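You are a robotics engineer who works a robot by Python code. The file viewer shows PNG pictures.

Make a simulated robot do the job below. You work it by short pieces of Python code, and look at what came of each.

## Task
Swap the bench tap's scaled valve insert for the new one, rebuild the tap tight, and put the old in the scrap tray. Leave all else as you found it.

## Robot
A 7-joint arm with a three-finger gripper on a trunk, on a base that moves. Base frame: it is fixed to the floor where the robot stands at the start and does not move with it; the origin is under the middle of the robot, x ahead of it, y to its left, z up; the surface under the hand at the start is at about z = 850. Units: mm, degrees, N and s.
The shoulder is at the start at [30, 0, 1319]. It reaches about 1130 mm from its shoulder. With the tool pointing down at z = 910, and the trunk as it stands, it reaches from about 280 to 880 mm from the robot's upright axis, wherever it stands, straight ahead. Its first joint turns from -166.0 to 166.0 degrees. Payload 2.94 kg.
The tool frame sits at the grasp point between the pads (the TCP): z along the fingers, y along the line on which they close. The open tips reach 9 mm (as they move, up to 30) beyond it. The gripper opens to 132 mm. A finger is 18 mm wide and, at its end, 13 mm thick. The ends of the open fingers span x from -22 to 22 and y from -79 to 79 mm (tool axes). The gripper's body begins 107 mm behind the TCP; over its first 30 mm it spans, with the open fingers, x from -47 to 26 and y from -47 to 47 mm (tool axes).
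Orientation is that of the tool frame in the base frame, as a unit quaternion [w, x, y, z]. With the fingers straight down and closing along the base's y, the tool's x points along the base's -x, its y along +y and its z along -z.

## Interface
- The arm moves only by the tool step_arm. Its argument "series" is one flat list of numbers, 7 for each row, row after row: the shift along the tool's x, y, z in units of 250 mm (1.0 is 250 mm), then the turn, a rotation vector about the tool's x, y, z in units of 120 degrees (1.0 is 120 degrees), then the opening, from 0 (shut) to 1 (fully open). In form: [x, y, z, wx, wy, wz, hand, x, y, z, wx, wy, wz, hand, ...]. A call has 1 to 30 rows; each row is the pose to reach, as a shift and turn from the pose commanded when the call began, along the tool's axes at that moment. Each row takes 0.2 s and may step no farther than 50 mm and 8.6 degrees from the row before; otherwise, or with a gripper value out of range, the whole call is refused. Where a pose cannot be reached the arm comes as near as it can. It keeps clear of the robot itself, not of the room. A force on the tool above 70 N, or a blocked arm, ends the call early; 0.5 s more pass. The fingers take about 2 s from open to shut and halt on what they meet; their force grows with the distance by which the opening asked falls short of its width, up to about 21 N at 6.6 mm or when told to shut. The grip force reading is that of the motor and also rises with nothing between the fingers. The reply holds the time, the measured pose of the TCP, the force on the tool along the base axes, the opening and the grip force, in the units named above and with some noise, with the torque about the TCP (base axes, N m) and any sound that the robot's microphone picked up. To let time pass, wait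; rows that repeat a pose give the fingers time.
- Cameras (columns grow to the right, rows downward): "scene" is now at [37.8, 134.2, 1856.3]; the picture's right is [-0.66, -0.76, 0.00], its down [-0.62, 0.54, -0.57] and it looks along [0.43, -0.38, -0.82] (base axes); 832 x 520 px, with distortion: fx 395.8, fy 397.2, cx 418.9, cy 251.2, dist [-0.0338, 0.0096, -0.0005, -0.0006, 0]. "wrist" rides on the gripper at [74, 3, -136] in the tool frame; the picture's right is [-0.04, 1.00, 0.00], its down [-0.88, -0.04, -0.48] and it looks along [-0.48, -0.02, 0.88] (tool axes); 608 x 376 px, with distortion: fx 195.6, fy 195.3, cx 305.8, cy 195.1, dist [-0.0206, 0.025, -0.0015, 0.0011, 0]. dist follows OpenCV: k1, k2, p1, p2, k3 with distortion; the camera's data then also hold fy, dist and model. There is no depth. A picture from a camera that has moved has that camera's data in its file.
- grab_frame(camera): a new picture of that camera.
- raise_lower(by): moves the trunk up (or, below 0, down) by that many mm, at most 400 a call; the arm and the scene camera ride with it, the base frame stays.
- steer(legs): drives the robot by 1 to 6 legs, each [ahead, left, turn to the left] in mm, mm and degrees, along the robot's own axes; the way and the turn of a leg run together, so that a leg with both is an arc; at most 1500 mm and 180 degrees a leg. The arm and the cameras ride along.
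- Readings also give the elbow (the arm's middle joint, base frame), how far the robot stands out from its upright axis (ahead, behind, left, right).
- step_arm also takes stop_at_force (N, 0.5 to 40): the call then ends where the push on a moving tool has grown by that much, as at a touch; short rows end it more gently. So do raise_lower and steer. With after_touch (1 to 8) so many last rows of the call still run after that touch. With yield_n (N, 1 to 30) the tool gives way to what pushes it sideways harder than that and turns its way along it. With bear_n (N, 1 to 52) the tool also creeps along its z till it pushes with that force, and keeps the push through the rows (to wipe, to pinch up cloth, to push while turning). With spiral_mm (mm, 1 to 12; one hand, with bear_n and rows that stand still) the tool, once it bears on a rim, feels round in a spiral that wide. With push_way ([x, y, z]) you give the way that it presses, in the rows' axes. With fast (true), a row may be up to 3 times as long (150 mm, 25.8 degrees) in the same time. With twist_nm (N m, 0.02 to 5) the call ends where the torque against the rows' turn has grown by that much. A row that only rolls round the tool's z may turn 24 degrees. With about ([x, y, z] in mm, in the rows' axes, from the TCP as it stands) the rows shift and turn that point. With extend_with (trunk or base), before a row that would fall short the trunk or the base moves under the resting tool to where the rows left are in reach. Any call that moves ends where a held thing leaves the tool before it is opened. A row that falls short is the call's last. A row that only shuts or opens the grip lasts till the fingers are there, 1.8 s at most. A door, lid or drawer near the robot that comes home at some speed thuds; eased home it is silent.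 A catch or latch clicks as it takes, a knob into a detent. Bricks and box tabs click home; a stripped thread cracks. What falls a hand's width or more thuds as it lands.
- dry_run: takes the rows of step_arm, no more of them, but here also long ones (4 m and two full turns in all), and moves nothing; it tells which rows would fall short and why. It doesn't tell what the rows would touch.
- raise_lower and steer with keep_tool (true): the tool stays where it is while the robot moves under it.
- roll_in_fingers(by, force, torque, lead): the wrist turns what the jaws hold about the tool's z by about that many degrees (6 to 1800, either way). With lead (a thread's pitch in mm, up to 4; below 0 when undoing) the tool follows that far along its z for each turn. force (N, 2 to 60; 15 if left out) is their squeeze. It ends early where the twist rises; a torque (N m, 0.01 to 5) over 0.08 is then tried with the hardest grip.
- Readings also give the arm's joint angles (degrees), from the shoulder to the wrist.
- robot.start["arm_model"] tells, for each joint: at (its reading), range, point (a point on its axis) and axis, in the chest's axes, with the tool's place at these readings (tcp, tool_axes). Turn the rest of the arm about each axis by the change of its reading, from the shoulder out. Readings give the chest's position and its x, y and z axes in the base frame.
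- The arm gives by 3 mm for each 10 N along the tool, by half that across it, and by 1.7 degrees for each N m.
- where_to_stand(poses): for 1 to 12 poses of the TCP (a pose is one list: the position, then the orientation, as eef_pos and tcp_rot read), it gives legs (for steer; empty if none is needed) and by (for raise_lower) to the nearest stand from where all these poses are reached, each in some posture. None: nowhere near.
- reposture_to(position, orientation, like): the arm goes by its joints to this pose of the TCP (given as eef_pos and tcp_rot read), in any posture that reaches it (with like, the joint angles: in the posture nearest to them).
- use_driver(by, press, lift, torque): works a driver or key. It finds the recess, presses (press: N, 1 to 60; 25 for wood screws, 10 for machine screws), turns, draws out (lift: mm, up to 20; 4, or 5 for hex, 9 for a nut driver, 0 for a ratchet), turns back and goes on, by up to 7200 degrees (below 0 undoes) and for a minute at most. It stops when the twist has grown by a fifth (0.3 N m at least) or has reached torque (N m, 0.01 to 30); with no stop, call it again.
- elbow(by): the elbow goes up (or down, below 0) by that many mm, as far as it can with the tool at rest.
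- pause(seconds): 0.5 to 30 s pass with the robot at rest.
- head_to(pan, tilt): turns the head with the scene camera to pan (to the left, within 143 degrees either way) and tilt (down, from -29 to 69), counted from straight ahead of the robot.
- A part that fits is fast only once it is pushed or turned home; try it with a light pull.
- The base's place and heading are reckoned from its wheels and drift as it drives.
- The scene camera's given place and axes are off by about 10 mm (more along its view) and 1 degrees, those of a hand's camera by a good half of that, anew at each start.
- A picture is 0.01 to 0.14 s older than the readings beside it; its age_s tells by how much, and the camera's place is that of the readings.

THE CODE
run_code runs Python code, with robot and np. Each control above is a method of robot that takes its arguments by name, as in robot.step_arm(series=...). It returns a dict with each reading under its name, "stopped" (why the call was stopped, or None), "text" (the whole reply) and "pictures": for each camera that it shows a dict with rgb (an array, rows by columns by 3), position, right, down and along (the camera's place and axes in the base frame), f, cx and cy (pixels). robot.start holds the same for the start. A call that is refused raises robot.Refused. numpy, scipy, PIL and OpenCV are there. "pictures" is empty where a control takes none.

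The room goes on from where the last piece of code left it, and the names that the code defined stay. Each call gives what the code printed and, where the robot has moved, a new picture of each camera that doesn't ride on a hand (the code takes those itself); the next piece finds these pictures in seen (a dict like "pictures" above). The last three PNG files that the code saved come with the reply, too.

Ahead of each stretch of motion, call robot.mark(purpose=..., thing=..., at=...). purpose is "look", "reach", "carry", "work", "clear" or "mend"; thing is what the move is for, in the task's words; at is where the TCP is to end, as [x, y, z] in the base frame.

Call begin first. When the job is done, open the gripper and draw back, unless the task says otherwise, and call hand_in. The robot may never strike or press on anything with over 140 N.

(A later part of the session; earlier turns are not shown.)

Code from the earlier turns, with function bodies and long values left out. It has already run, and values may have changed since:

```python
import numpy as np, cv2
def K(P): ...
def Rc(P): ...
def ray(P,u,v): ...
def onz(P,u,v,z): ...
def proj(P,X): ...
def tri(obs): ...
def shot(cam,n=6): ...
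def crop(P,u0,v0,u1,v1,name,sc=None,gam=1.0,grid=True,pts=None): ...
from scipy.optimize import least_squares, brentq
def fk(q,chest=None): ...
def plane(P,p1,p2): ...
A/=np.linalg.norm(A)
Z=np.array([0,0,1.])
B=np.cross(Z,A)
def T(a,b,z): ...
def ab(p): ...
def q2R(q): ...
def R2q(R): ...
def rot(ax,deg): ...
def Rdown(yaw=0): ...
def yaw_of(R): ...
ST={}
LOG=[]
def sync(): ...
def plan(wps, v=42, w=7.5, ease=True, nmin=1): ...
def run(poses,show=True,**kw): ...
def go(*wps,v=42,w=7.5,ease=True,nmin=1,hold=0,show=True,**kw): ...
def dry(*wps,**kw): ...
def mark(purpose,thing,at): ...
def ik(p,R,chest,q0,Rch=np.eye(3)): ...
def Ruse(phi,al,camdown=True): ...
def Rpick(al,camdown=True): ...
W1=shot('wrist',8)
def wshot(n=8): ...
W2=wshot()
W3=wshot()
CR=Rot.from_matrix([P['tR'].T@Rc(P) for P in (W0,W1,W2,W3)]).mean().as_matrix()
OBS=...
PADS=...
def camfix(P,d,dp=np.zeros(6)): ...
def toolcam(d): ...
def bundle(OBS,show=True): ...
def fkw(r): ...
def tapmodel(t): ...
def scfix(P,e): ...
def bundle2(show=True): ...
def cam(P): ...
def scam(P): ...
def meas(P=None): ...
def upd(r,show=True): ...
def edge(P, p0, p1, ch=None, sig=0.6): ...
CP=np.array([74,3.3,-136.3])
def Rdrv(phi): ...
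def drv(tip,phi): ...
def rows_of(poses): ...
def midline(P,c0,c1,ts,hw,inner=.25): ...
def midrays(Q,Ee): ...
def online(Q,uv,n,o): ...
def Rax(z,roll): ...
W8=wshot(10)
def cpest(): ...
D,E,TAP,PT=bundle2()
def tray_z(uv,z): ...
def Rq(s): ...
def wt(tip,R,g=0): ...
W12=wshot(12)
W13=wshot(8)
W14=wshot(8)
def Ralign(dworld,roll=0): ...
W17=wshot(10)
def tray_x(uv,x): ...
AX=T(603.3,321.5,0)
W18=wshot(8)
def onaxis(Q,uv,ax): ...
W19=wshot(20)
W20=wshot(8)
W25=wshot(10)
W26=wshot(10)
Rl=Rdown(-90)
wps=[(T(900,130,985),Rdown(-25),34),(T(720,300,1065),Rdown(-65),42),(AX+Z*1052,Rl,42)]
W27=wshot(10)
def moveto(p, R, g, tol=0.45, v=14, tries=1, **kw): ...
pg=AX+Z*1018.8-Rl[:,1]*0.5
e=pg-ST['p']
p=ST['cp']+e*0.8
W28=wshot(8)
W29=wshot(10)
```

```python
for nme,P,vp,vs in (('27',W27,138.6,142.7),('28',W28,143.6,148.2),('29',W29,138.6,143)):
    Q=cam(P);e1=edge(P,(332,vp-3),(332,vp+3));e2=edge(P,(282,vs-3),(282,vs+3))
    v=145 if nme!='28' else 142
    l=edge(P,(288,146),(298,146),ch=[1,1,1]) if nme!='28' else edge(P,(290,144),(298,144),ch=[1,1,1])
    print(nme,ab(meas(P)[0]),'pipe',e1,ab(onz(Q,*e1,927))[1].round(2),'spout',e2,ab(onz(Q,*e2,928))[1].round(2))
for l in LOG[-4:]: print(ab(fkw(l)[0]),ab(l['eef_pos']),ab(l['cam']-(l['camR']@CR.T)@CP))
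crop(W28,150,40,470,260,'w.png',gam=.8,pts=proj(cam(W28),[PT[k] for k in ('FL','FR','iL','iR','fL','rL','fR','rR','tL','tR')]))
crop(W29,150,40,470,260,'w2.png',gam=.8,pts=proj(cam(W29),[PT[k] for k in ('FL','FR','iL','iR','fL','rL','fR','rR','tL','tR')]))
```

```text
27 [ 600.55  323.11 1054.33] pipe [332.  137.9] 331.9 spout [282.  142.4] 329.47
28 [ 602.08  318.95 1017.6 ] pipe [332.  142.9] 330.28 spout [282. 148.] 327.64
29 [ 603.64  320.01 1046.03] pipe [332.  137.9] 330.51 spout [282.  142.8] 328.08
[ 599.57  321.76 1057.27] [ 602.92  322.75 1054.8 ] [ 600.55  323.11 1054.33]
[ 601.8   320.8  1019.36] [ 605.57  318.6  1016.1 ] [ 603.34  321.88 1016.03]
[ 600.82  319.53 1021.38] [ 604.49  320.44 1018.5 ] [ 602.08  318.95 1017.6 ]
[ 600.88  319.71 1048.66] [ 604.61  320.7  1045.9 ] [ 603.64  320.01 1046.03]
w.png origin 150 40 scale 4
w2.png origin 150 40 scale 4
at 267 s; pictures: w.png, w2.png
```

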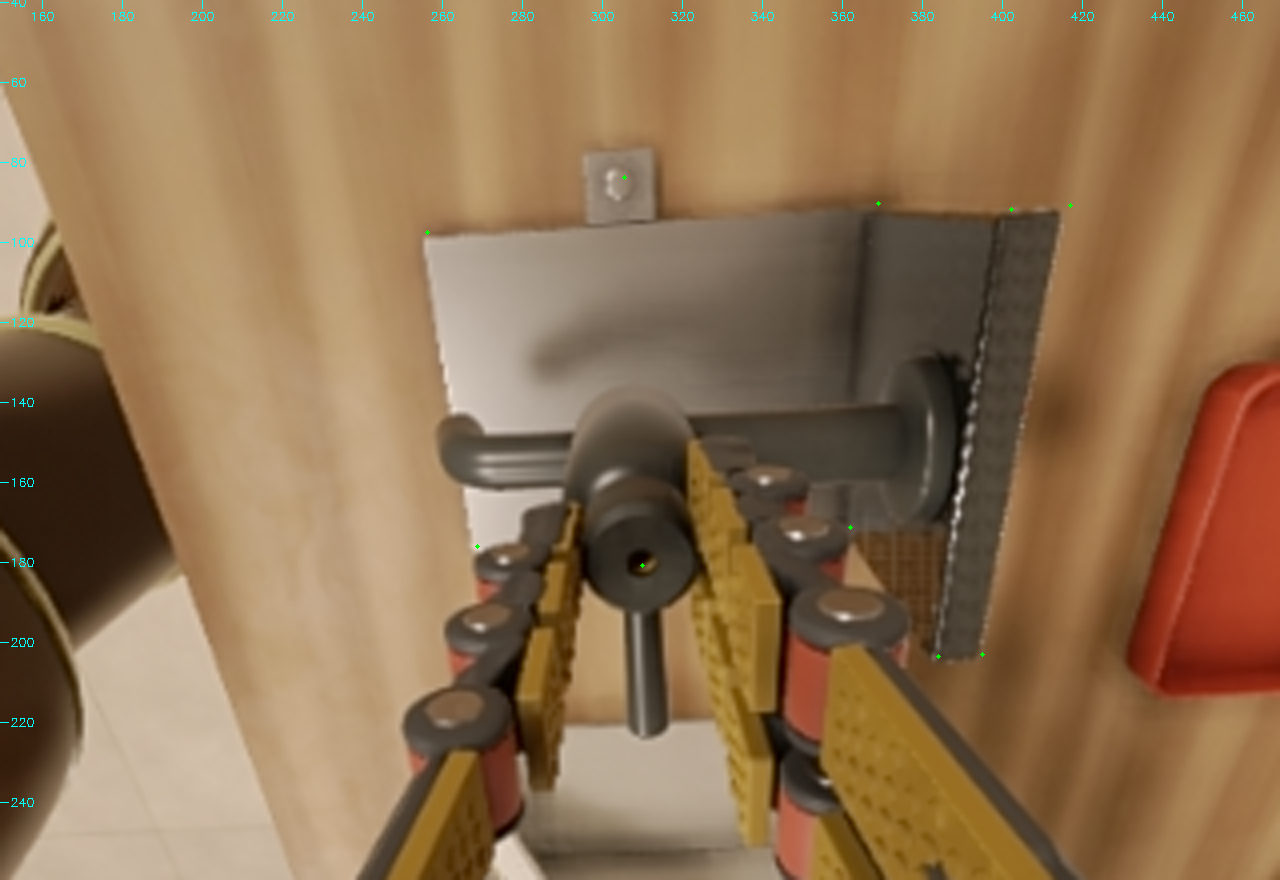

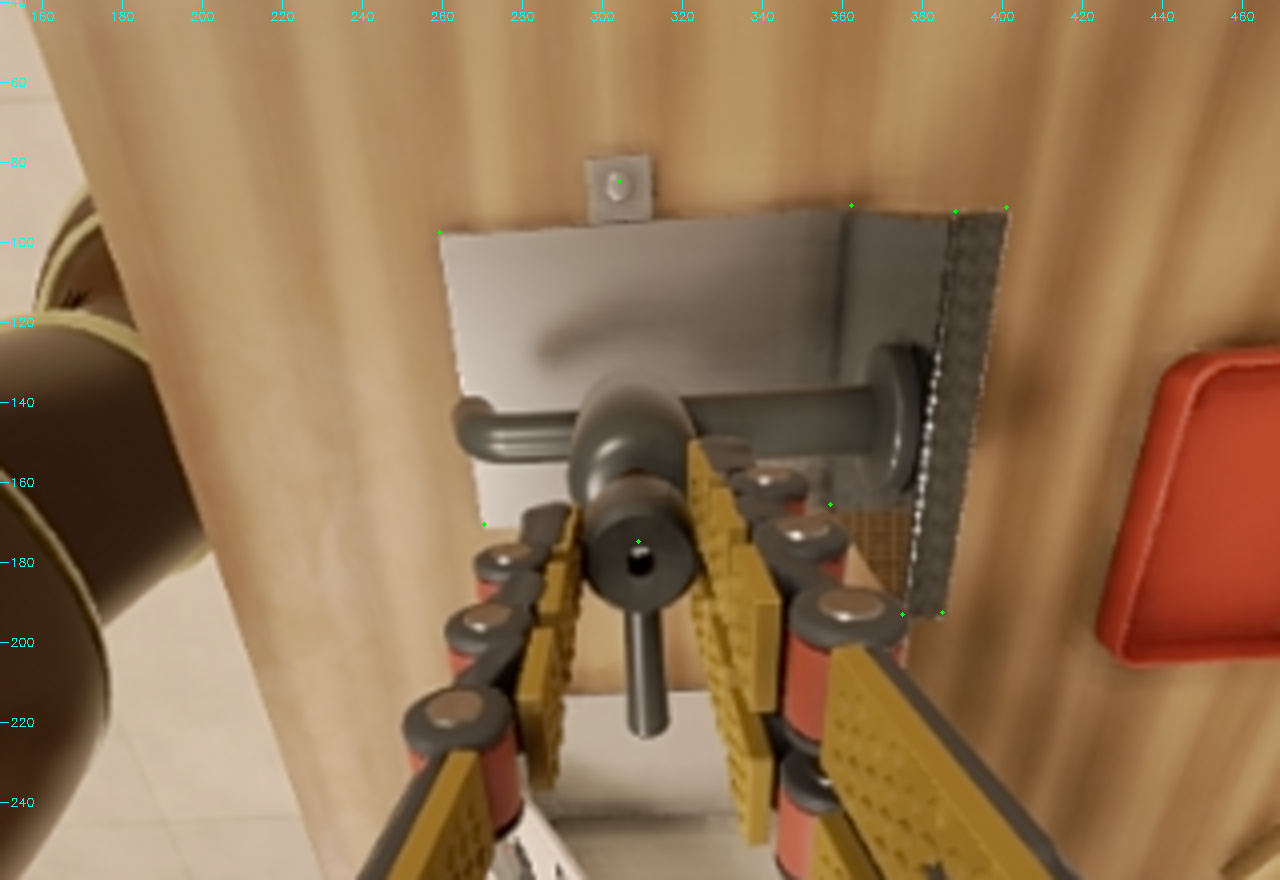

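```python
from scipy.ndimage import map_coordinates
def model_edges(t,campos):
    a0,b0,psi,zp,hw,front,back,th,zt=t[:9]
    e1=rot(Z,psi)@A;e2=rot(Z,psi)@B;o=T(a0,b0,0);f=lambda x,y,z:o+x*e1+y*e2+z*Z
    c=campos-o;cx,cy=c@e1,c@e2;E_=[]
    if cx>-front+3: E_.append(('F',f(-front,-hw,zp),f(-front,hw,zp),f(0,0,zp)))
    for s,n in((1,'L'),(-1,'R')):
        if s*cy<hw-3:
            E_.append((n,f(-front,s*hw,zp),f(back,s*hw,zp),f(0,0,zp)))
            if campos[2]>zt+20:E_.append(('t'+n,f(back,s*hw,zt),f(back+th,s*hw,zt),f(back,0,zt)))
            if cx<back-10:E_.append(('v'+n,f(back,s*hw,zp+10),f(back,s*hw,zt),f(back,0,zp+50)))
    if cx<back+th-3 and campos[2]>zt+20: E_.append(('r',f(back+th,-hw,zt),f(back+th,hw,zt),f(back,0,zt)))
    return {e[0]:e[1:] for e in E_}
def find_edges(P,Q,t,rng=3.2):
    out=[];img=P['rgb'];ss=np.arange(-rng-1.5,rng+1.51,.25)
    if 'coef' not in P:
        from scipy.ndimage import spline_filter
        P['coef']=[spline_filter(img[...,c],order=3) for c in range(3)]
    for k,(p0,p1,pin) in model_edges(t,Q['position']).items():
        if min((p0-Q['position'])@Q['along'],(p1-Q['position'])@Q['along'])<30: continue
        u0,u1,ui=proj(Q,[p0,p1,pin]);L=np.linalg.norm(u1-u0)
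        if L<8: continue
        n_=int(np.clip(L/5,2,22));m=min(3.5/L,.4)
        fr=np.linspace(m,1-m,n_);uv=proj(Q,p0+fr[:,None]*(p1-p0));d=(u1-u0)/L;n=np.array([-d[1],d[0]]);n*=np.sign(n@(u0-ui))
        for f_,c in zip(fr,uv):
            if not(8<c[0]<600 and 8<c[1]<292): continue
            xy=c[None,None]+ss[:,None,None]*n+np.array([-1,0,1.])[None,:,None]*d
            v=np.array([map_coordinates(P['coef'][ch],[xy[...,1],xy[...,0]],order=3,prefilter=False).mean(1) for ch in range(3)]).T
            ci,co=v[:5].mean(0),v[-5:].mean(0)
            if not(1.45<co[0]/max(co[2],1)<3.2 and .66<co[1]/max(co[0],1)<.88 and co[0]>95 and ci[0]/max(ci[2],1)<1.42): continue
            if ci[0]<120 and np.abs(ci-co).max()<45: continue
            dv=co-ci;s=(v-ci)@dv/(dv@dv);idx=np.where((s[:-1]<.5)&(s[1:]>=.5))[0]
            if len(idx)!=1 or s.min()<-.5 or s.max()>1.5 or np.linalg.norm(dv)<35: continue
            i=idx[0];x=ss[i]+.25*(.5-s[i])/(s[i+1]-s[i])
            if abs(x)<rng: out.append((k,f_,c+x*n,n))
    return out
def edge_res(Q,t,ed,campos):
    if not ed: return np.zeros(0)
    M=model_edges(t,campos);X=np.array([M[k][0]+f*(M[k][1]-M[k][0]) for k,f,_,_ in ed])
    return ((np.atleast_2d(proj(Q,X))-np.array([e[2] for e in ed]))*np.array([e[3] for e in ed])).sum(1)
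def eefshift(P):
    # offset of the mean of both readings from the camera reading
    for l in LOG:
        if 'cam' in l and np.linalg.norm(l['cam']-P['position'])<.3: return (np.array(l['eef_pos'])-meas(P)[0])/2
    return (P['tp']-meas(P)[0])/2
VIEWS=dict(W1=W1,W2=W2,W3=W3,W12=W12,W13=W13,W14=W14,W17=W17,W18=W18,W19=W19,W20=W20,W27=W27,W28=W28,W29=W29)
ED={k:find_edges(P,cam(P),TAP) for k,P in VIEWS.items()}
for k in ED: print(k,len(ED[k]),sorted({e[0] for e in ED[k]}),eefshift(VIEWS[k]))
crop(W29,200,60,440,240,'w.png',gam=.8,pts=np.array([e[2] for e in ED['W29']]))
crop(W19,200,40,440,240,'w2.png',gam=.8,pts=np.array([e[2] for e in ED['W19']]))
crop(W17,200,40,440,260,'w3.png',gam=.8,pts=np.array([e[2] for e in ED['W17']]))
```

```text
W1 3 ['L', 'R'] [-0.1   0.18 -0.06]
W2 18 ['F', 'L', 'R', 'vR'] [-0.17 -0.53 -0.13]
W3 34 ['F', 'L', 'R'] [ 0.31 -1.05  0.03]
W12 4 ['L', 'R'] [-0.1  -0.49  0.16]
W13 14 ['F', 'L', 'R'] [ 0.27 -1.7  -0.36]
W14 14 ['F', 'L', 'R'] [ 0.49 -0.36 -0.21]
W17 4 ['L', 'R'] [ 0.27 -0.62 -0.08]
W18 5 ['L', 'R'] [ 0.11  0.11 -0.32]
W19 19 ['L', 'R'] [ 0.63 -0.34 -0.  ]
W20 20 ['F', 'L', 'R'] [-0.29 -0.54 -0.06]
W27 13 ['F', 'R'] [ 1.06 -0.57  0.23]
W28 12 ['F', 'R'] [1.38 0.3  0.45]
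W29 13 ['F', 'R'] [ 0.57  0.16 -0.06]
w.png origin 200 60 scale 5
w2.png origin 200 40 scale 5
w3.png origin 200 40 scale 5
at 267 s; pictures: w.png, w2.png, w3.png
```

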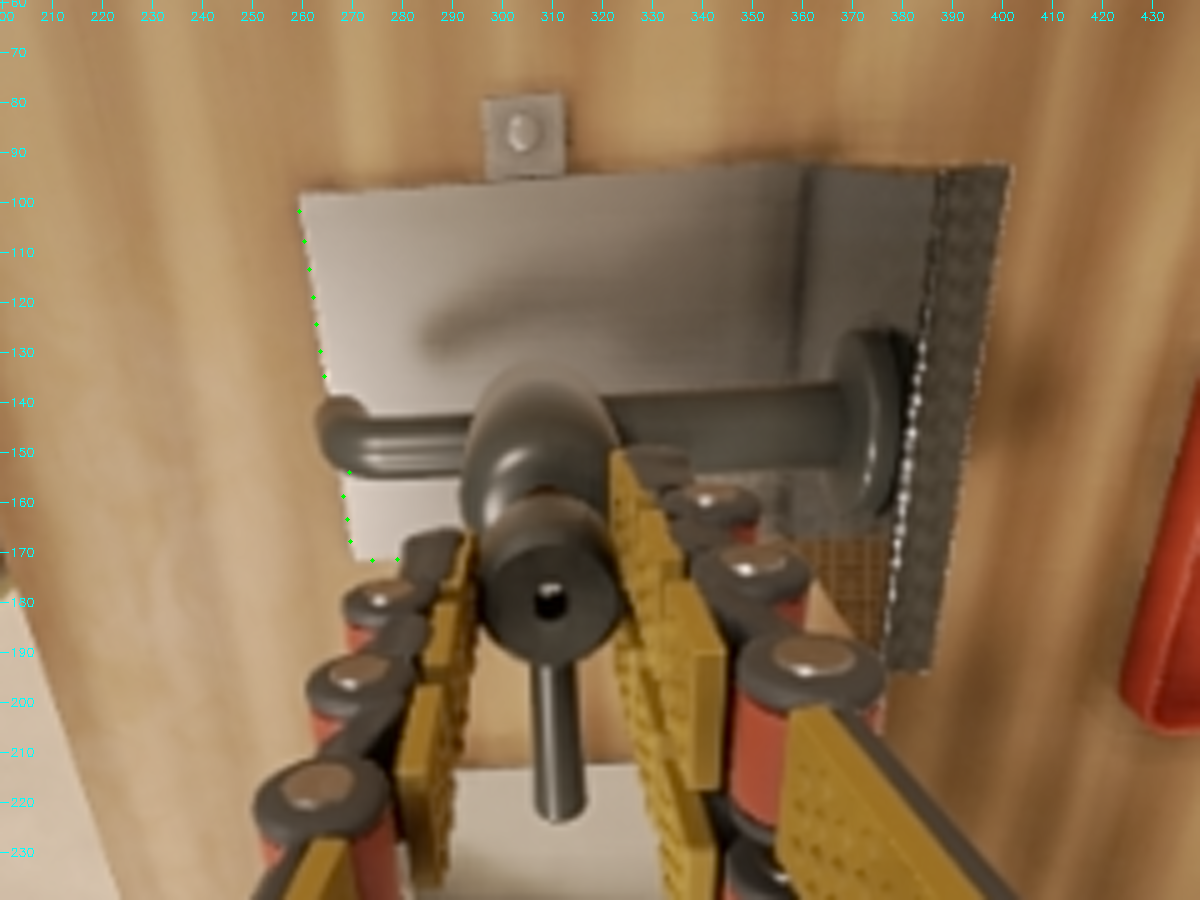

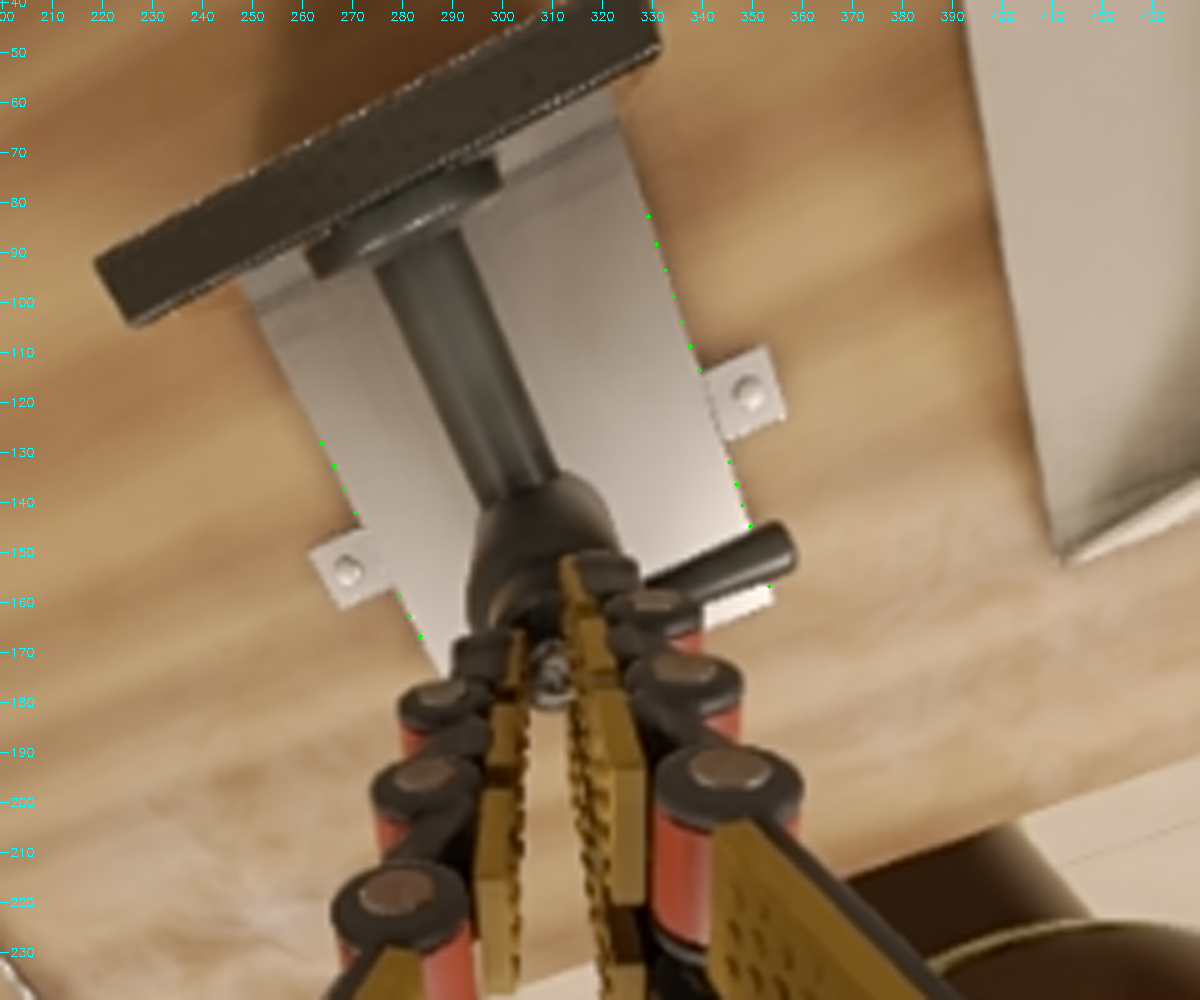

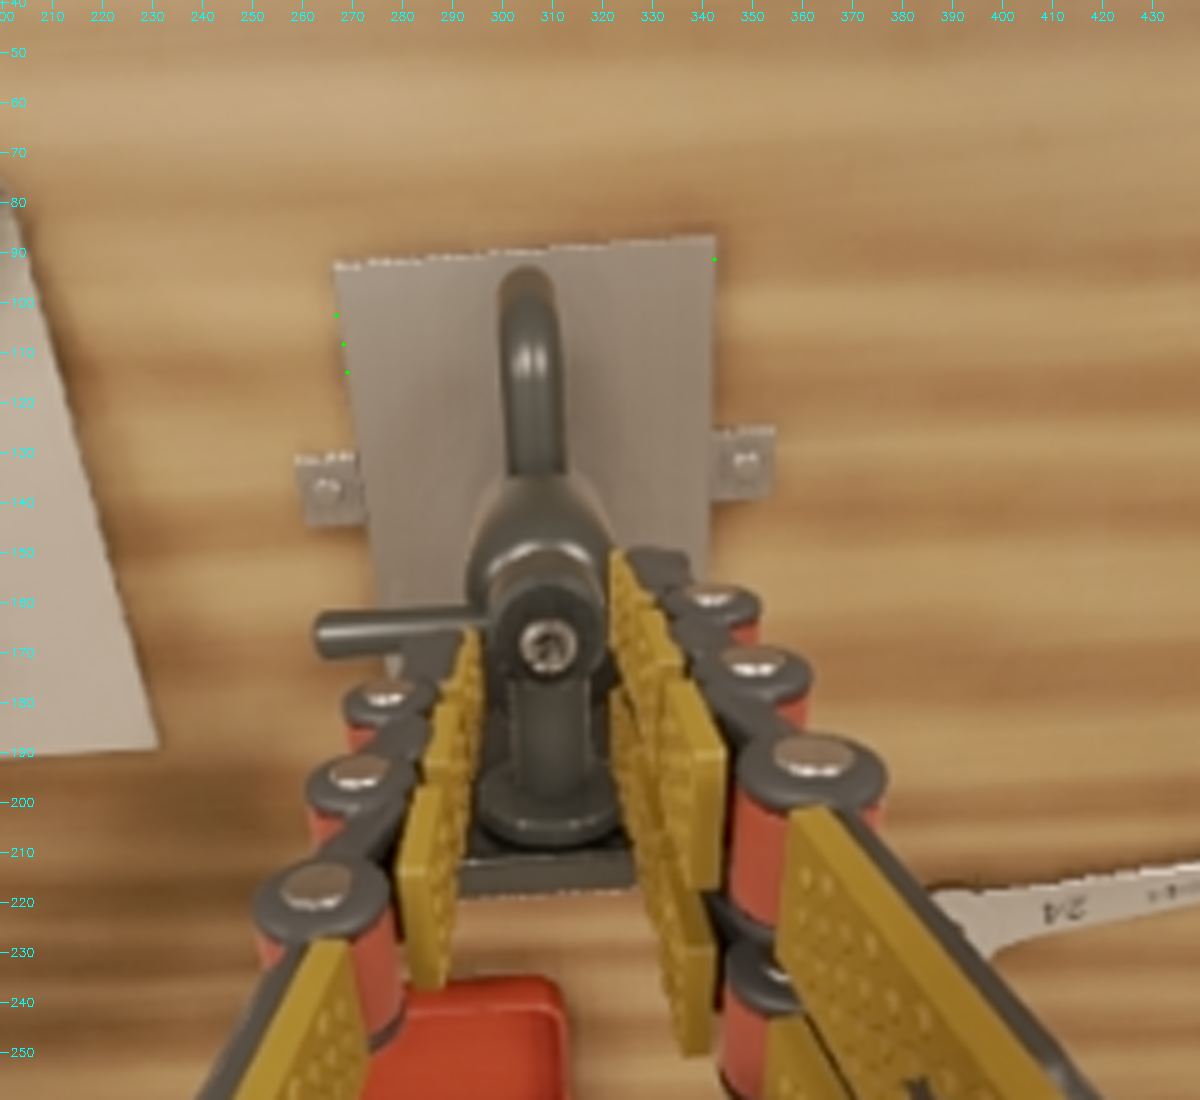

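```python
print(W29['rgb'][140,400],W29['rgb'][140,388],W17['rgb'][100,262],W17['rgb'][100,275],W17['rgb'][222,305],W17['rgb'][215,305],W19['rgb'][95,214],W19['rgb'][95,226])
import inspect
def model_edges(t,campos):
    a0,b0,psi,zp,hw,front,back,th,zt=t[:9]
    e1=rot(Z,psi)@A;e2=rot(Z,psi)@B;o=T(a0,b0,0);f=lambda x,y,z:o+x*e1+y*e2+z*Z
    c=campos-o;cx,cy=c@e1,c@e2;E_=[]
    if cx>-front-22: E_.append(('F',f(-front,-hw,zp),f(-front,hw,zp),f(0,0,zp)))
    for s,n in((1,'L'),(-1,'R')):
        if s*cy<hw+22: E_.append((n,f(-front,s*hw,zp),f(back,s*hw,zp),f(0,0,zp)))
        if s*cy<hw+15 and campos[2]>zt+20:E_.append(('t'+n,f(back,s*hw,zt),f(back+th,s*hw,zt),f(back,0,zt)))
        if s*cy<hw-3 and cx<back-30:E_.append(('v'+n,f(back,s*hw,zp+10),f(back,s*hw,zt),f(back,0,zp+50)))
    if cx<back+th-3 and campos[2]>zt+20: E_.append(('r',f(back+th,-hw,zt),f(back+th,hw,zt),f(back,0,zt)))
    return {e[0]:e[1:] for e in E_}
def find_edges(P,Q,t,rng=3.2):
    out=[];img=P['rgb'];ss=np.arange(-rng-1.5,rng+1.51,.25)
    if 'coef' not in P:
        from scipy.ndimage import spline_filter
        P['coef']=[spline_filter(img[...,c],order=3) for c in range(3)]
    for k,(p0,p1,pin) in model_edges(t,Q['position']).items():
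        if min((p0-Q['position'])@Q['along'],(p1-Q['position'])@Q['along'])<30: continue
        u0,u1,ui=proj(Q,[p0,p1,pin]);L=np.linalg.norm(u1-u0)
        if L<8: continue
        n_=int(np.clip(L/4,2,24));m=min(3.5/L,.4)
        fr=np.linspace(m,1-m,n_);uv=proj(Q,p0+fr[:,None]*(p1-p0));d=(u1-u0)/L;n=np.array([-d[1],d[0]]);n*=np.sign(n@(u0-ui))
        for f_,c in zip(fr,uv):
            if not(8<c[0]<600 and 8<c[1]<292): continue
            xy=c[None,None]+ss[:,None,None]*n+np.array([-1,0,1.])[None,:,None]*d
            v=np.array([map_coordinates(P['coef'][ch],[xy[...,1],xy[...,0]],order=3,prefilter=False).mean(1) for ch in range(3)]).T
            ci,co=v[:5].mean(0),v[-5:].mean(0);ro,ri=co[0]/max(co[2],1),ci[0]/max(ci[2],1)
            if not(1.45<ro<4.2 and .58<co[1]/max(co[0],1)<.88 and co[0]>70 and ri<1.85 and ro>ri*1.25): continue
            if k in 'FLR': s=v[:,2]-.62*v[:,0]
            else: s=v[:,0]
            si,so=s[:5].mean(),s[-5:].mean()
            if abs(so-si)<12: continue
            s=(s-si)/(so-si);idx=np.where((s[:-1]<.5)&(s[1:]>=.5))[0]
            if len(idx)!=1 or s.min()<-.8 or s.max()>1.8: continue
            i=idx[0];x=ss[i]+.25*(.5-s[i])/(s[i+1]-s[i])
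            if abs(x)<rng: out.append((k,f_,c+x*n,n))
    return out
ED={k:find_edges(P,cam(P),TAP) for k,P in VIEWS.items()}
for k in ED: print(k,len(ED[k]),sorted({e[0] for e in ED[k]}))
crop(W29,200,60,440,240,'w.png',gam=.8,pts=np.array([e[2] for e in ED['W29']]))
crop(W17,200,40,440,260,'w3.png',gam=.8,pts=np.array([e[2] for e in ED['W17']]))
```

```text
[92.8 57.6 26.2] [55.8 47.1 35.1] [176.6 141.6  93.4] [143.5 126.9 107.5] [139.2  93.4  53.3] [65.  55.9 43.5] [166.5  129.35  81.25] [38.8  30.9  21.75]
W1 70 ['F', 'L', 'R', 'r', 'vL', 'vR']
W2 76 ['F', 'L', 'R', 'r', 'tR', 'vR']
W3 96 ['F', 'L', 'R', 'r', 'tL', 'tR', 'vL', 'vR']
W12 37 ['F', 'L', 'R']
W13 48 ['F', 'L', 'R', 'r', 'tR', 'vL']
W14 47 ['F', 'L', 'R', 'r', 'tR', 'vL']
W17 58 ['F', 'L', 'R', 'r', 'vR']
W18 57 ['F', 'L', 'R', 'r']
W19 49 ['F', 'L', 'R', 'r', 'tR']
W20 50 ['F', 'L', 'R', 'r', 'tR']
W27 66 ['F', 'L', 'R', 'r', 'tL']
W28 67 ['F', 'L', 'R', 'r', 'tL', 'tR', 'vR']
W29 71 ['F', 'L', 'R', 'r', 'tL', 'tR']
w.png origin 200 60 scale 5
w3.png origin 200 40 scale 5
at 267 s; pictures: w.png, w3.png
```

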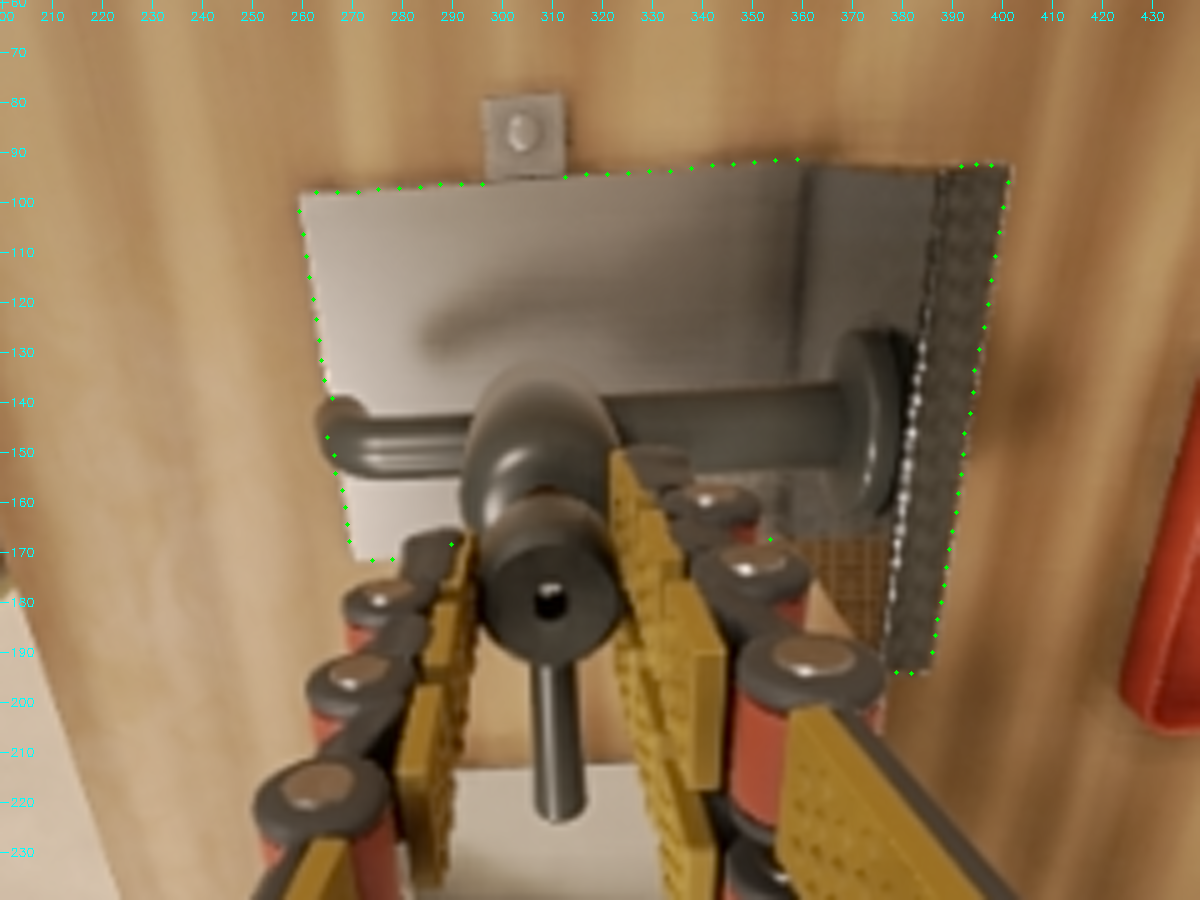

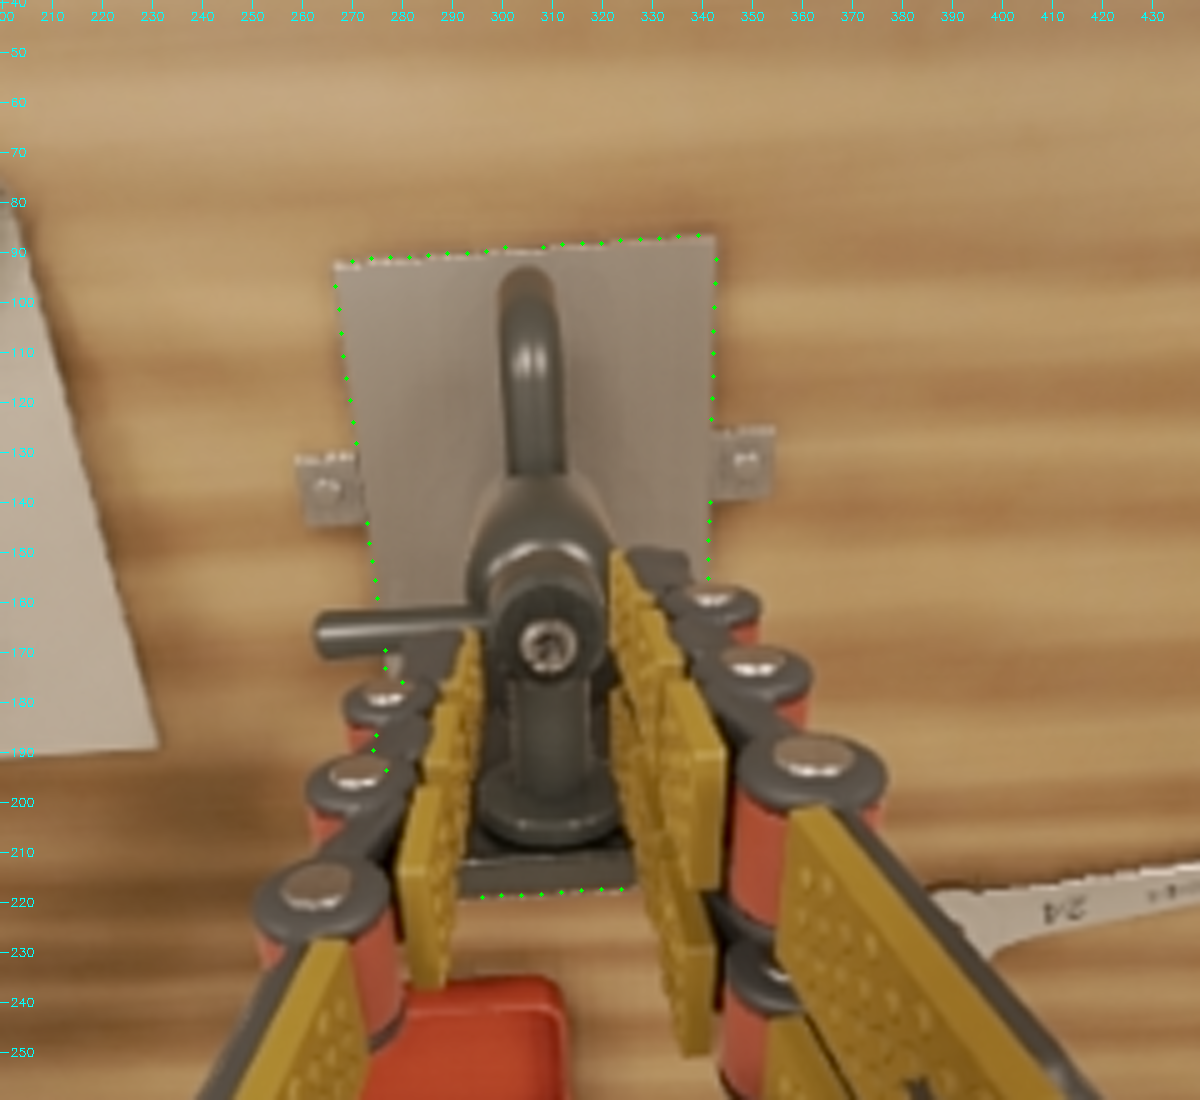

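```python
cpest()
VIEWS['W8']=W8;ED['W8']=[]
PTS=dict(W1={k:v for k,v in OBS[0][1].items() if k in('sc','tL','tR','fL','fR')},W2={k:v for k,v in OBS[1][1].items() if k in('sc','tL','tR','fL')},W3={k:v for k,v in OBS[2][1].items() if k in('sc','tL','tR','fL','fR')},W8=OBS[4][1],
 W17=dict(sc2=(309.3,168.7),tR=(265,137.5),tL=(348.7,132.2)),W18=dict(sc2=(308.8,177.8)),W27=dict(hub=(310.4,167.7)),W28=dict(hub=(310.1,180.1),tL=(303.7,85.5)),W29=dict(tL=(303.9,86)),W20=dict(hub=(309.8,163.8)),W19=dict(tL=(269.1,153.6),tR=(349.1,118.1)))
def bundle3():
    ks=list(VIEWS);nv=len(ks);npad=len(PADS);idx=np.cumsum([6,13,2,npad+3])
    sh=np.array([eefshift(VIEWS[k]) for k in ks])
    def f(x):
        d,t,zz,pz,dp=np.split(x,idx);dp=dp.reshape(-1,6)
        M=tapmodel(t);M['sc2']=T(t[0],t[1],zz[0]);M['hub']=T(t[0],t[1],zz[1])
        r=[d[:3]/4,d[3:]/.5,((dp[:,:3]-sh)/.7).ravel(),(dp[:,3:]/.05).ravel(),[(pz[-3]-9)/1,(pz[-2]-13)/.7,pz[-1]/.7,(zz[1]-(1035.3-pz[-4]-.3))/.8]]
        for k,e in zip(ks,dp):
            P=VIEWS[k];Q=camfix(P,d,e);r.append(edge_res(Q,t,ED[k],cam(P)['position'])/.45)
            o=PTS.get(k,{})
            if o: r.append(((proj(Q,[M[n] for n in o])-np.array(list(o.values())).squeeze())/.3).ravel())
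        Q=toolcam(d);hw,c,dy=pz[-3:]
        for (g,uv),z in zip(PADS,pz):
            h=g/2+dy;Y=[[hw,-h,z],[-hw,-h,z],[c+hw,h,z],[c-hw,h,z],[-c+hw,h,z],[-c-hw,h,z]]
            r.append(((proj(Q,Y)-np.array(uv))/.5).ravel())
        return np.concatenate(r)
    s=least_squares(f,np.r_[D,TAP,1015,1005.8,[24,15,6,27,29],8.6,12.9,.5,np.hstack([sh,np.zeros((nv,3))]).ravel()],loss='cauchy',f_scale=2,max_nfev=30)
    sd=np.split(np.sqrt(np.diag(np.linalg.inv(s.jac.T@s.jac))),idx);d,t,zz,pz,dp=np.split(s.x,idx)
    print('d',d,sd[0],'med',np.median(np.abs(s.fun)));print('tap',t,'\n sd',sd[1]);print(zz,sd[2],'pads',pz)
    for k,e,q,h in zip(ks,dp.reshape(-1,6),sd[4].reshape(-1,6),sh): print(k,'tcp',ab(meas(VIEWS[k])[0]+e[:3]),'d',ab(e[:3]),'eef/2',ab(h),e[3:],q[:3])
    return d,t,dict(zip(ks,dp.reshape(-1,6)))
D3,TAP3,DP3=bundle3()
```

```text
[  73.99    3.1  -136.5 ] [1.14 1.15 0.74] 36
Traceback (most recent call last):
  File "code63", line 27, in <module>
    D3,TAP3,DP3=bundle3()
                ~~~~~~~^^
  File "code63", line 22, in bundle3
    s=least_squares(f,np.r_[D,TAP,1015,1005.8,[24,15,6,27,29],8.6,12.9,.5,np.hstack([sh,np.zeros((nv,3))]).ravel()],loss='cauchy',f_scale=2,max_nfev=30)
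  File "code63", line 14, in f
    P=VIEWS[k];Q=camfix(P,d,e);r.append(edge_res(Q,t,ED[k],cam(P)['position'])/.45)
                                        ~~~~~~~~^^^^^^^^^^^^^^^^^^^^^^^^^^^^^^
  File "code61", line 40, in edge_res
    M=model_edges(t,campos);X=np.array([M[k][0]+f*(M[k][1]-M[k][0]) for k,f,_,_ in ed])
                                        ~^^^
KeyError: 'vL'
at 267 s; pictures: none, as the robot has not moved
```

```python
def all_edges(t):
    a0,b0,psi,zp,hw,front,back,th,zt=t[:9]
    e1=rot(Z,psi)@A;e2=rot(Z,psi)@B;o=T(a0,b0,0);f=lambda x,y,z:o+x*e1+y*e2+z*Z
    M={'F':(f(-front,-hw,zp),f(-front,hw,zp)),'r':(f(back+th,-hw,zt),f(back+th,hw,zt))}
    for s,n in((1,'L'),(-1,'R')):
        M[n]=(f(-front,s*hw,zp),f(back,s*hw,zp));M['t'+n]=(f(back,s*hw,zt),f(back+th,s*hw,zt));M['v'+n]=(f(back,s*hw,zp+10),f(back,s*hw,zt))
    return M
def edge_res(Q,t,ed,campos=None):
    if not ed: return np.zeros(0)
    M=all_edges(t);X=np.array([M[k][0]+f*(M[k][1]-M[k][0]) for k,f,_,_ in ed])
    return ((np.atleast_2d(proj(Q,X))-np.array([e[2] for e in ed]))*np.array([e[3] for e in ed])).sum(1)
D3,TAP3,DP3=bundle3()
```

```text
d [-3.88 -4.37 -3.22 -0.42  0.38  0.59] [0.36 0.22 1.58 0.05 0.07 0.1 ] med 0.28379105460802917
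tap [ 604.23  321.08    0.26  856.03   59.61   70.03   86.12   13.25  958.05 1008.74   72.15   -0.66  853.62] 
 sd [0.3  0.24 0.12 0.79 0.23 0.33 0.42 0.18 0.93 1.34 0.35 0.27 1.25]
[1011.45 1005.98] [1.38 1.19] pads [25.09 16.08  6.99 28.7  29.85  8.6  12.92  0.44]
W1 tcp [ 596.69  311.12 1112.59] d [ 0.49 -0.45 -0.74] eef/2 [-0.16  0.14 -0.06] [-0.02 -0.02  0.02] [0.38 0.36 0.49]
W2 tcp [ 594.96  323.55 1044.48] d [ 0.38 -1.28  0.02] eef/2 [ 0.02 -0.56 -0.13] [-0.01  0.   -0.02] [0.33 0.32 0.37]
W3 tcp [577.9  385.1  990.59] d [-0.03 -0.62  0.95] eef/2 [ 0.64 -0.89  0.03] [-0.    0.02  0.01] [0.31 0.37 0.42]
W12 tcp [ 601.72  317.17 1191.18] d [-0.54 -0.86 -0.01] eef/2 [ 0.07 -0.49  0.16] [-0.    0.02  0.01] [0.47 0.42 0.67]
W13 tcp [ 601.08  321.14 1189.8 ] d [ 2.41 -0.3  -0.43] eef/2 [ 0.83 -1.51 -0.36] [ 0.02 -0.01  0.  ] [0.45 0.44 0.6 ]
W14 tcp [ 602.16  321.34 1193.67] d [ 0.39  0.05 -0.35] eef/2 [ 0.58 -0.17 -0.21] [0.   0.   0.01] [0.39 0.42 0.61]
W17 tcp [ 601.87  320.04 1058.35] d [ 0.53 -0.5  -1.62] eef/2 [ 0.46 -0.5  -0.08] [-0.  0. -0.] [0.34 0.32 0.49]
W18 tcp [ 602.49  321.42 1035.02] d [-0.96  0.52 -0.11] eef/2 [ 0.07  0.14 -0.32] [ 0.02 -0.   -0.  ] [0.35 0.32 0.41]
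W19 tcp [ 606.14  322.49 1044.77] d [ 0.82 -0.78  0.07] eef/2 [ 0.71 -0.1  -0.  ] [-0.02  0.02  0.02] [0.33 0.35 0.48]
W20 tcp [ 606.2   322.5  1064.62] d [ 0.25 -1.21  0.29] eef/2 [-0.09 -0.61 -0.06] [-0.01  0.   -0.  ] [0.32 0.34 0.47]
W27 tcp [ 602.14  322.54 1054.25] d [ 1.59 -0.57 -0.08] eef/2 [ 1.19 -0.18  0.23] [-0.03 -0.   -0.01] [0.31 0.35 0.39]
W28 tcp [ 603.65  320.11 1018.43] d [1.57 1.16 0.83] eef/2 [1.2  0.75 0.45] [ 0.   -0.01 -0.04] [0.3  0.33 0.38]
W29 tcp [ 603.56  320.71 1045.52] d [-0.08  0.7  -0.5 ] eef/2 [ 0.49  0.35 -0.06] [ 0.01  0.   -0.01] [0.32 0.35 0.4 ]
W8 tcp [294.31 577.97 858.07] d [0.98 0.39 0.14] eef/2 [ 0.87 -0.12  0.08] [-0.01  0.01  0.03] [0.58 0.72 0.68]
at 267 s; pictures: none, as the robot has not moved
```

```python
D,TAP=D3,TAP3;TC=toolcam(D);AX=T(TAP[0],TAP[1],0)
def upd(r,show=True):
    ST['r']=r;ST['ep']=np.array(r['eef_pos'],float);ST['q']=np.array(r['joint angles'],float)
    P=robot.grab_frame(camera='wrist')['pictures']['wrist'];p,ST['R']=meas(P);ST['p']=(p+ST['ep'])/2
    l={k:v for k,v in r.items() if k!='pictures'};l['cam']=P['position'];l['camR']=Rc(P);LOG.append(l)
    if show:
        std={'time_s','eef_pos','tcp_rot','force','torque','opening','finger_force','joint angles','elbow','trunk travel left (down, up)','robot x, y, heading','stands out','chest position','chest axes','head pan, tilt','pictures','text','stopped','arm_model',"joints allow a turn about the tool's z of"}
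        print('t',r['time_s'],'abz',ab(ST['p']),'yaw %.1f'%yaw_of(ST['R']),'zax',ab(ST['R'][:,2]*57.3),'F',ab(r['force']),'M',ab(r['torque']),'open',r['opening'],'ff',r['finger_force'],'q',ST['q'].round(0),'stop',r['stopped'],{k:v for k,v in r.items() if k not in std and not k.startswith('stopped')})
    return r
def cam(P): return camfix(P,D,P.get('dp',np.r_[eefshift(P),0,0,0]))
def loc(P=None,show=True):
    if P is None:P=wshot(8)
    sh=eefshift(P);e=np.r_[sh,0,0,0]
    for it in range(2):
        ed=find_edges(P,camfix(P,D,e),TAP,rng=3.2 if it==0 else 2.2)
        s=least_squares(lambda x:np.r_[(x[:3]-sh)/.7,x[3:]/.05,edge_res(camfix(P,D,x),TAP,ed)/.45],e,loss='cauchy',f_scale=2);e=s.x
    P['dp']=e;p=meas(P)[0]+e[:3];P['tcp']=p
    if show: print('loc',ab(p),'vs readings',ab(e[:3]-sh),'n',len(ed),'sd',np.sqrt(np.diag(np.linalg.inv(s.jac.T@s.jac)))[:3])
    return P
for k,e in DP3.items(): VIEWS[k]['dp']=e
def rebase(P): ST['cp']=P['tcp'].copy()   # take the commanded pose to be where the hand was found
def touch(p0,zs,R,g,f=2.2,**kw):
    p0=np.array(p0,float).copy();p0[2]=0
    return run([(p0+Z*h,R,g) for h in zs],stop_at_force=f,**kw)
loc(W29);rebase(W29)
LEV=T(530,480,0)
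go((T(590,360,1045),Rl,0),(T(538,465,960),Rl,0),(LEV+Z*889,Rl,0),v=34)
r=touch(LEV,np.arange(887,876,-1.2),Rl,0)
W30=wshot(8)
crop(W30,270,130,350,225,'w.png',gam=.7)
```

```text
loc [ 603.55  320.69 1045.56] vs readings [-0.57  0.34 -0.41] n 69 sd [0.18 0.19 0.31]
t 269.6 abz [529.67 479.69 889.01] yaw -90.1 zax [ -0.15  -0.01 -57.3 ] F [-0.19 -0.07  0.  ] M [-0.02 -0.02  0.  ] open 25.1 ff 21.2 q [-15.  23.  50.  92.   0.  15. 124.] stop None {}
t 271.6 abz [530.2  479.71 881.9 ] yaw -90.2 zax [ -0.04  -0.08 -57.3 ] F [ 0.55 -0.34 -0.6 ] M [ 0.01  0.03 -0.02] open 25.1 ff 20.8 q [-15.  24.  50.  91.   0.  14. 124.] stop stopped in row 7: the force on the tool changed by as much as was asked; the commanded pose now lies on the row's line, as far along as the tool got {}
w.png origin 270 130 scale 11
at 272 s; pictures: scene, w.png
```

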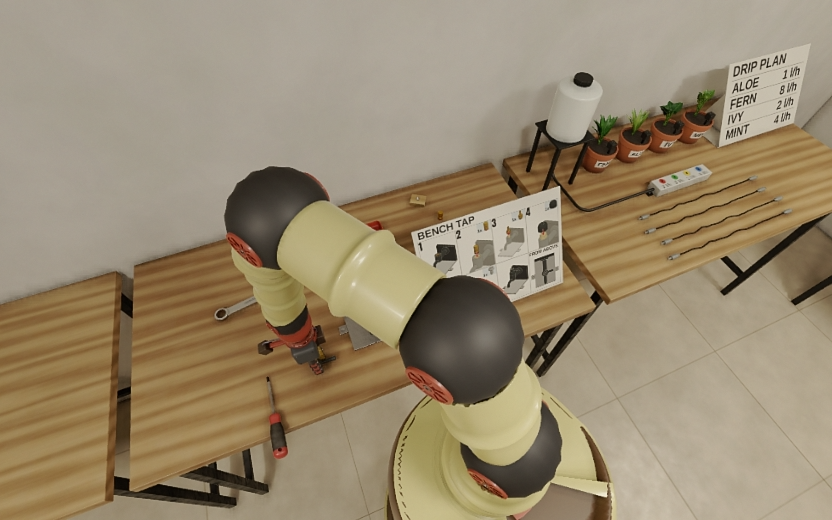

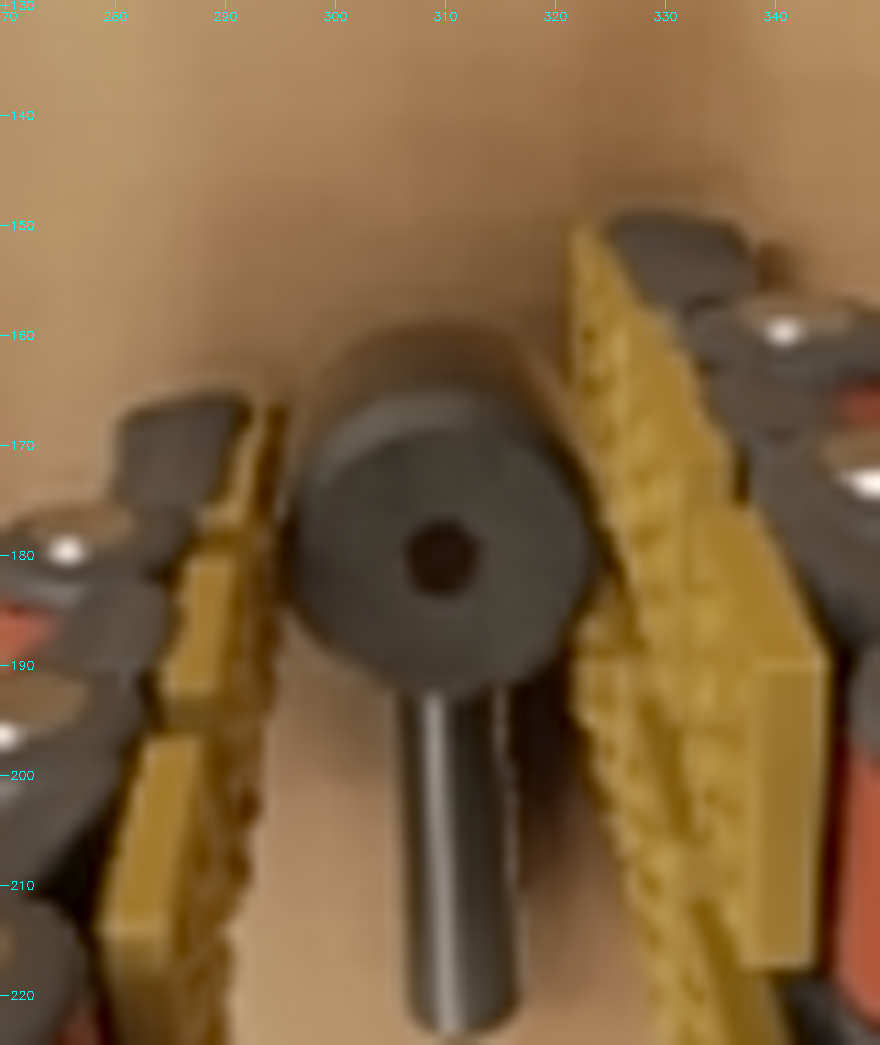

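```python
LEVPUT=(ST['p'].copy(),ST['R'].copy())
mark('clear','lever',LEV+Z*920)
run([(ST['cp']-Z*.3,Rl,38)])
W31=wshot(6)
mark('reach','shroud',AX+Z*992)
go((ST['cp']+Z*45,Rl,44),(T(570,400,1035),Rl,52),(AX+Z*1045,Rl,54))
W32=loc()
crop(W31,270,130,350,225,'w.png',gam=.7)
crop(W32,280,125,340,195,'w2.png',gam=.7,pts=proj(cam(W32),[AX+Z*986,AX+Z*1001]))
```

```text
t 272.2 abz [530.82 479.67 880.33] yaw -90.2 zax [ -0.17  -0.04 -57.3 ] F [0.09 0.03 0.5 ] M [-0.02  0.    0.  ] open 37.8 ff 0.1 q [-15.  24.  50.  91.   0.  14. 124.] stop None {}
t 275.1 abz [ 605.29  319.9  1043.92] yaw -90.1 zax [  0.1    0.04 -57.3 ] F [ 0.26 -0.12 -0.9 ] M [ 0.01 -0.01  0.03] open 54.5 ff 0.1 q [  7.   7.  42. 101.   0.  29. 102.] stop None {}
loc [ 605.37  319.67 1044.31] vs readings [ 0.08 -0.23  0.39] n 69 sd [0.19 0.19 0.32]
w.png origin 270 130 scale 11
w2.png origin 280 125 scale 15
at 275 s; pictures: scene, w.png, w2.png
```

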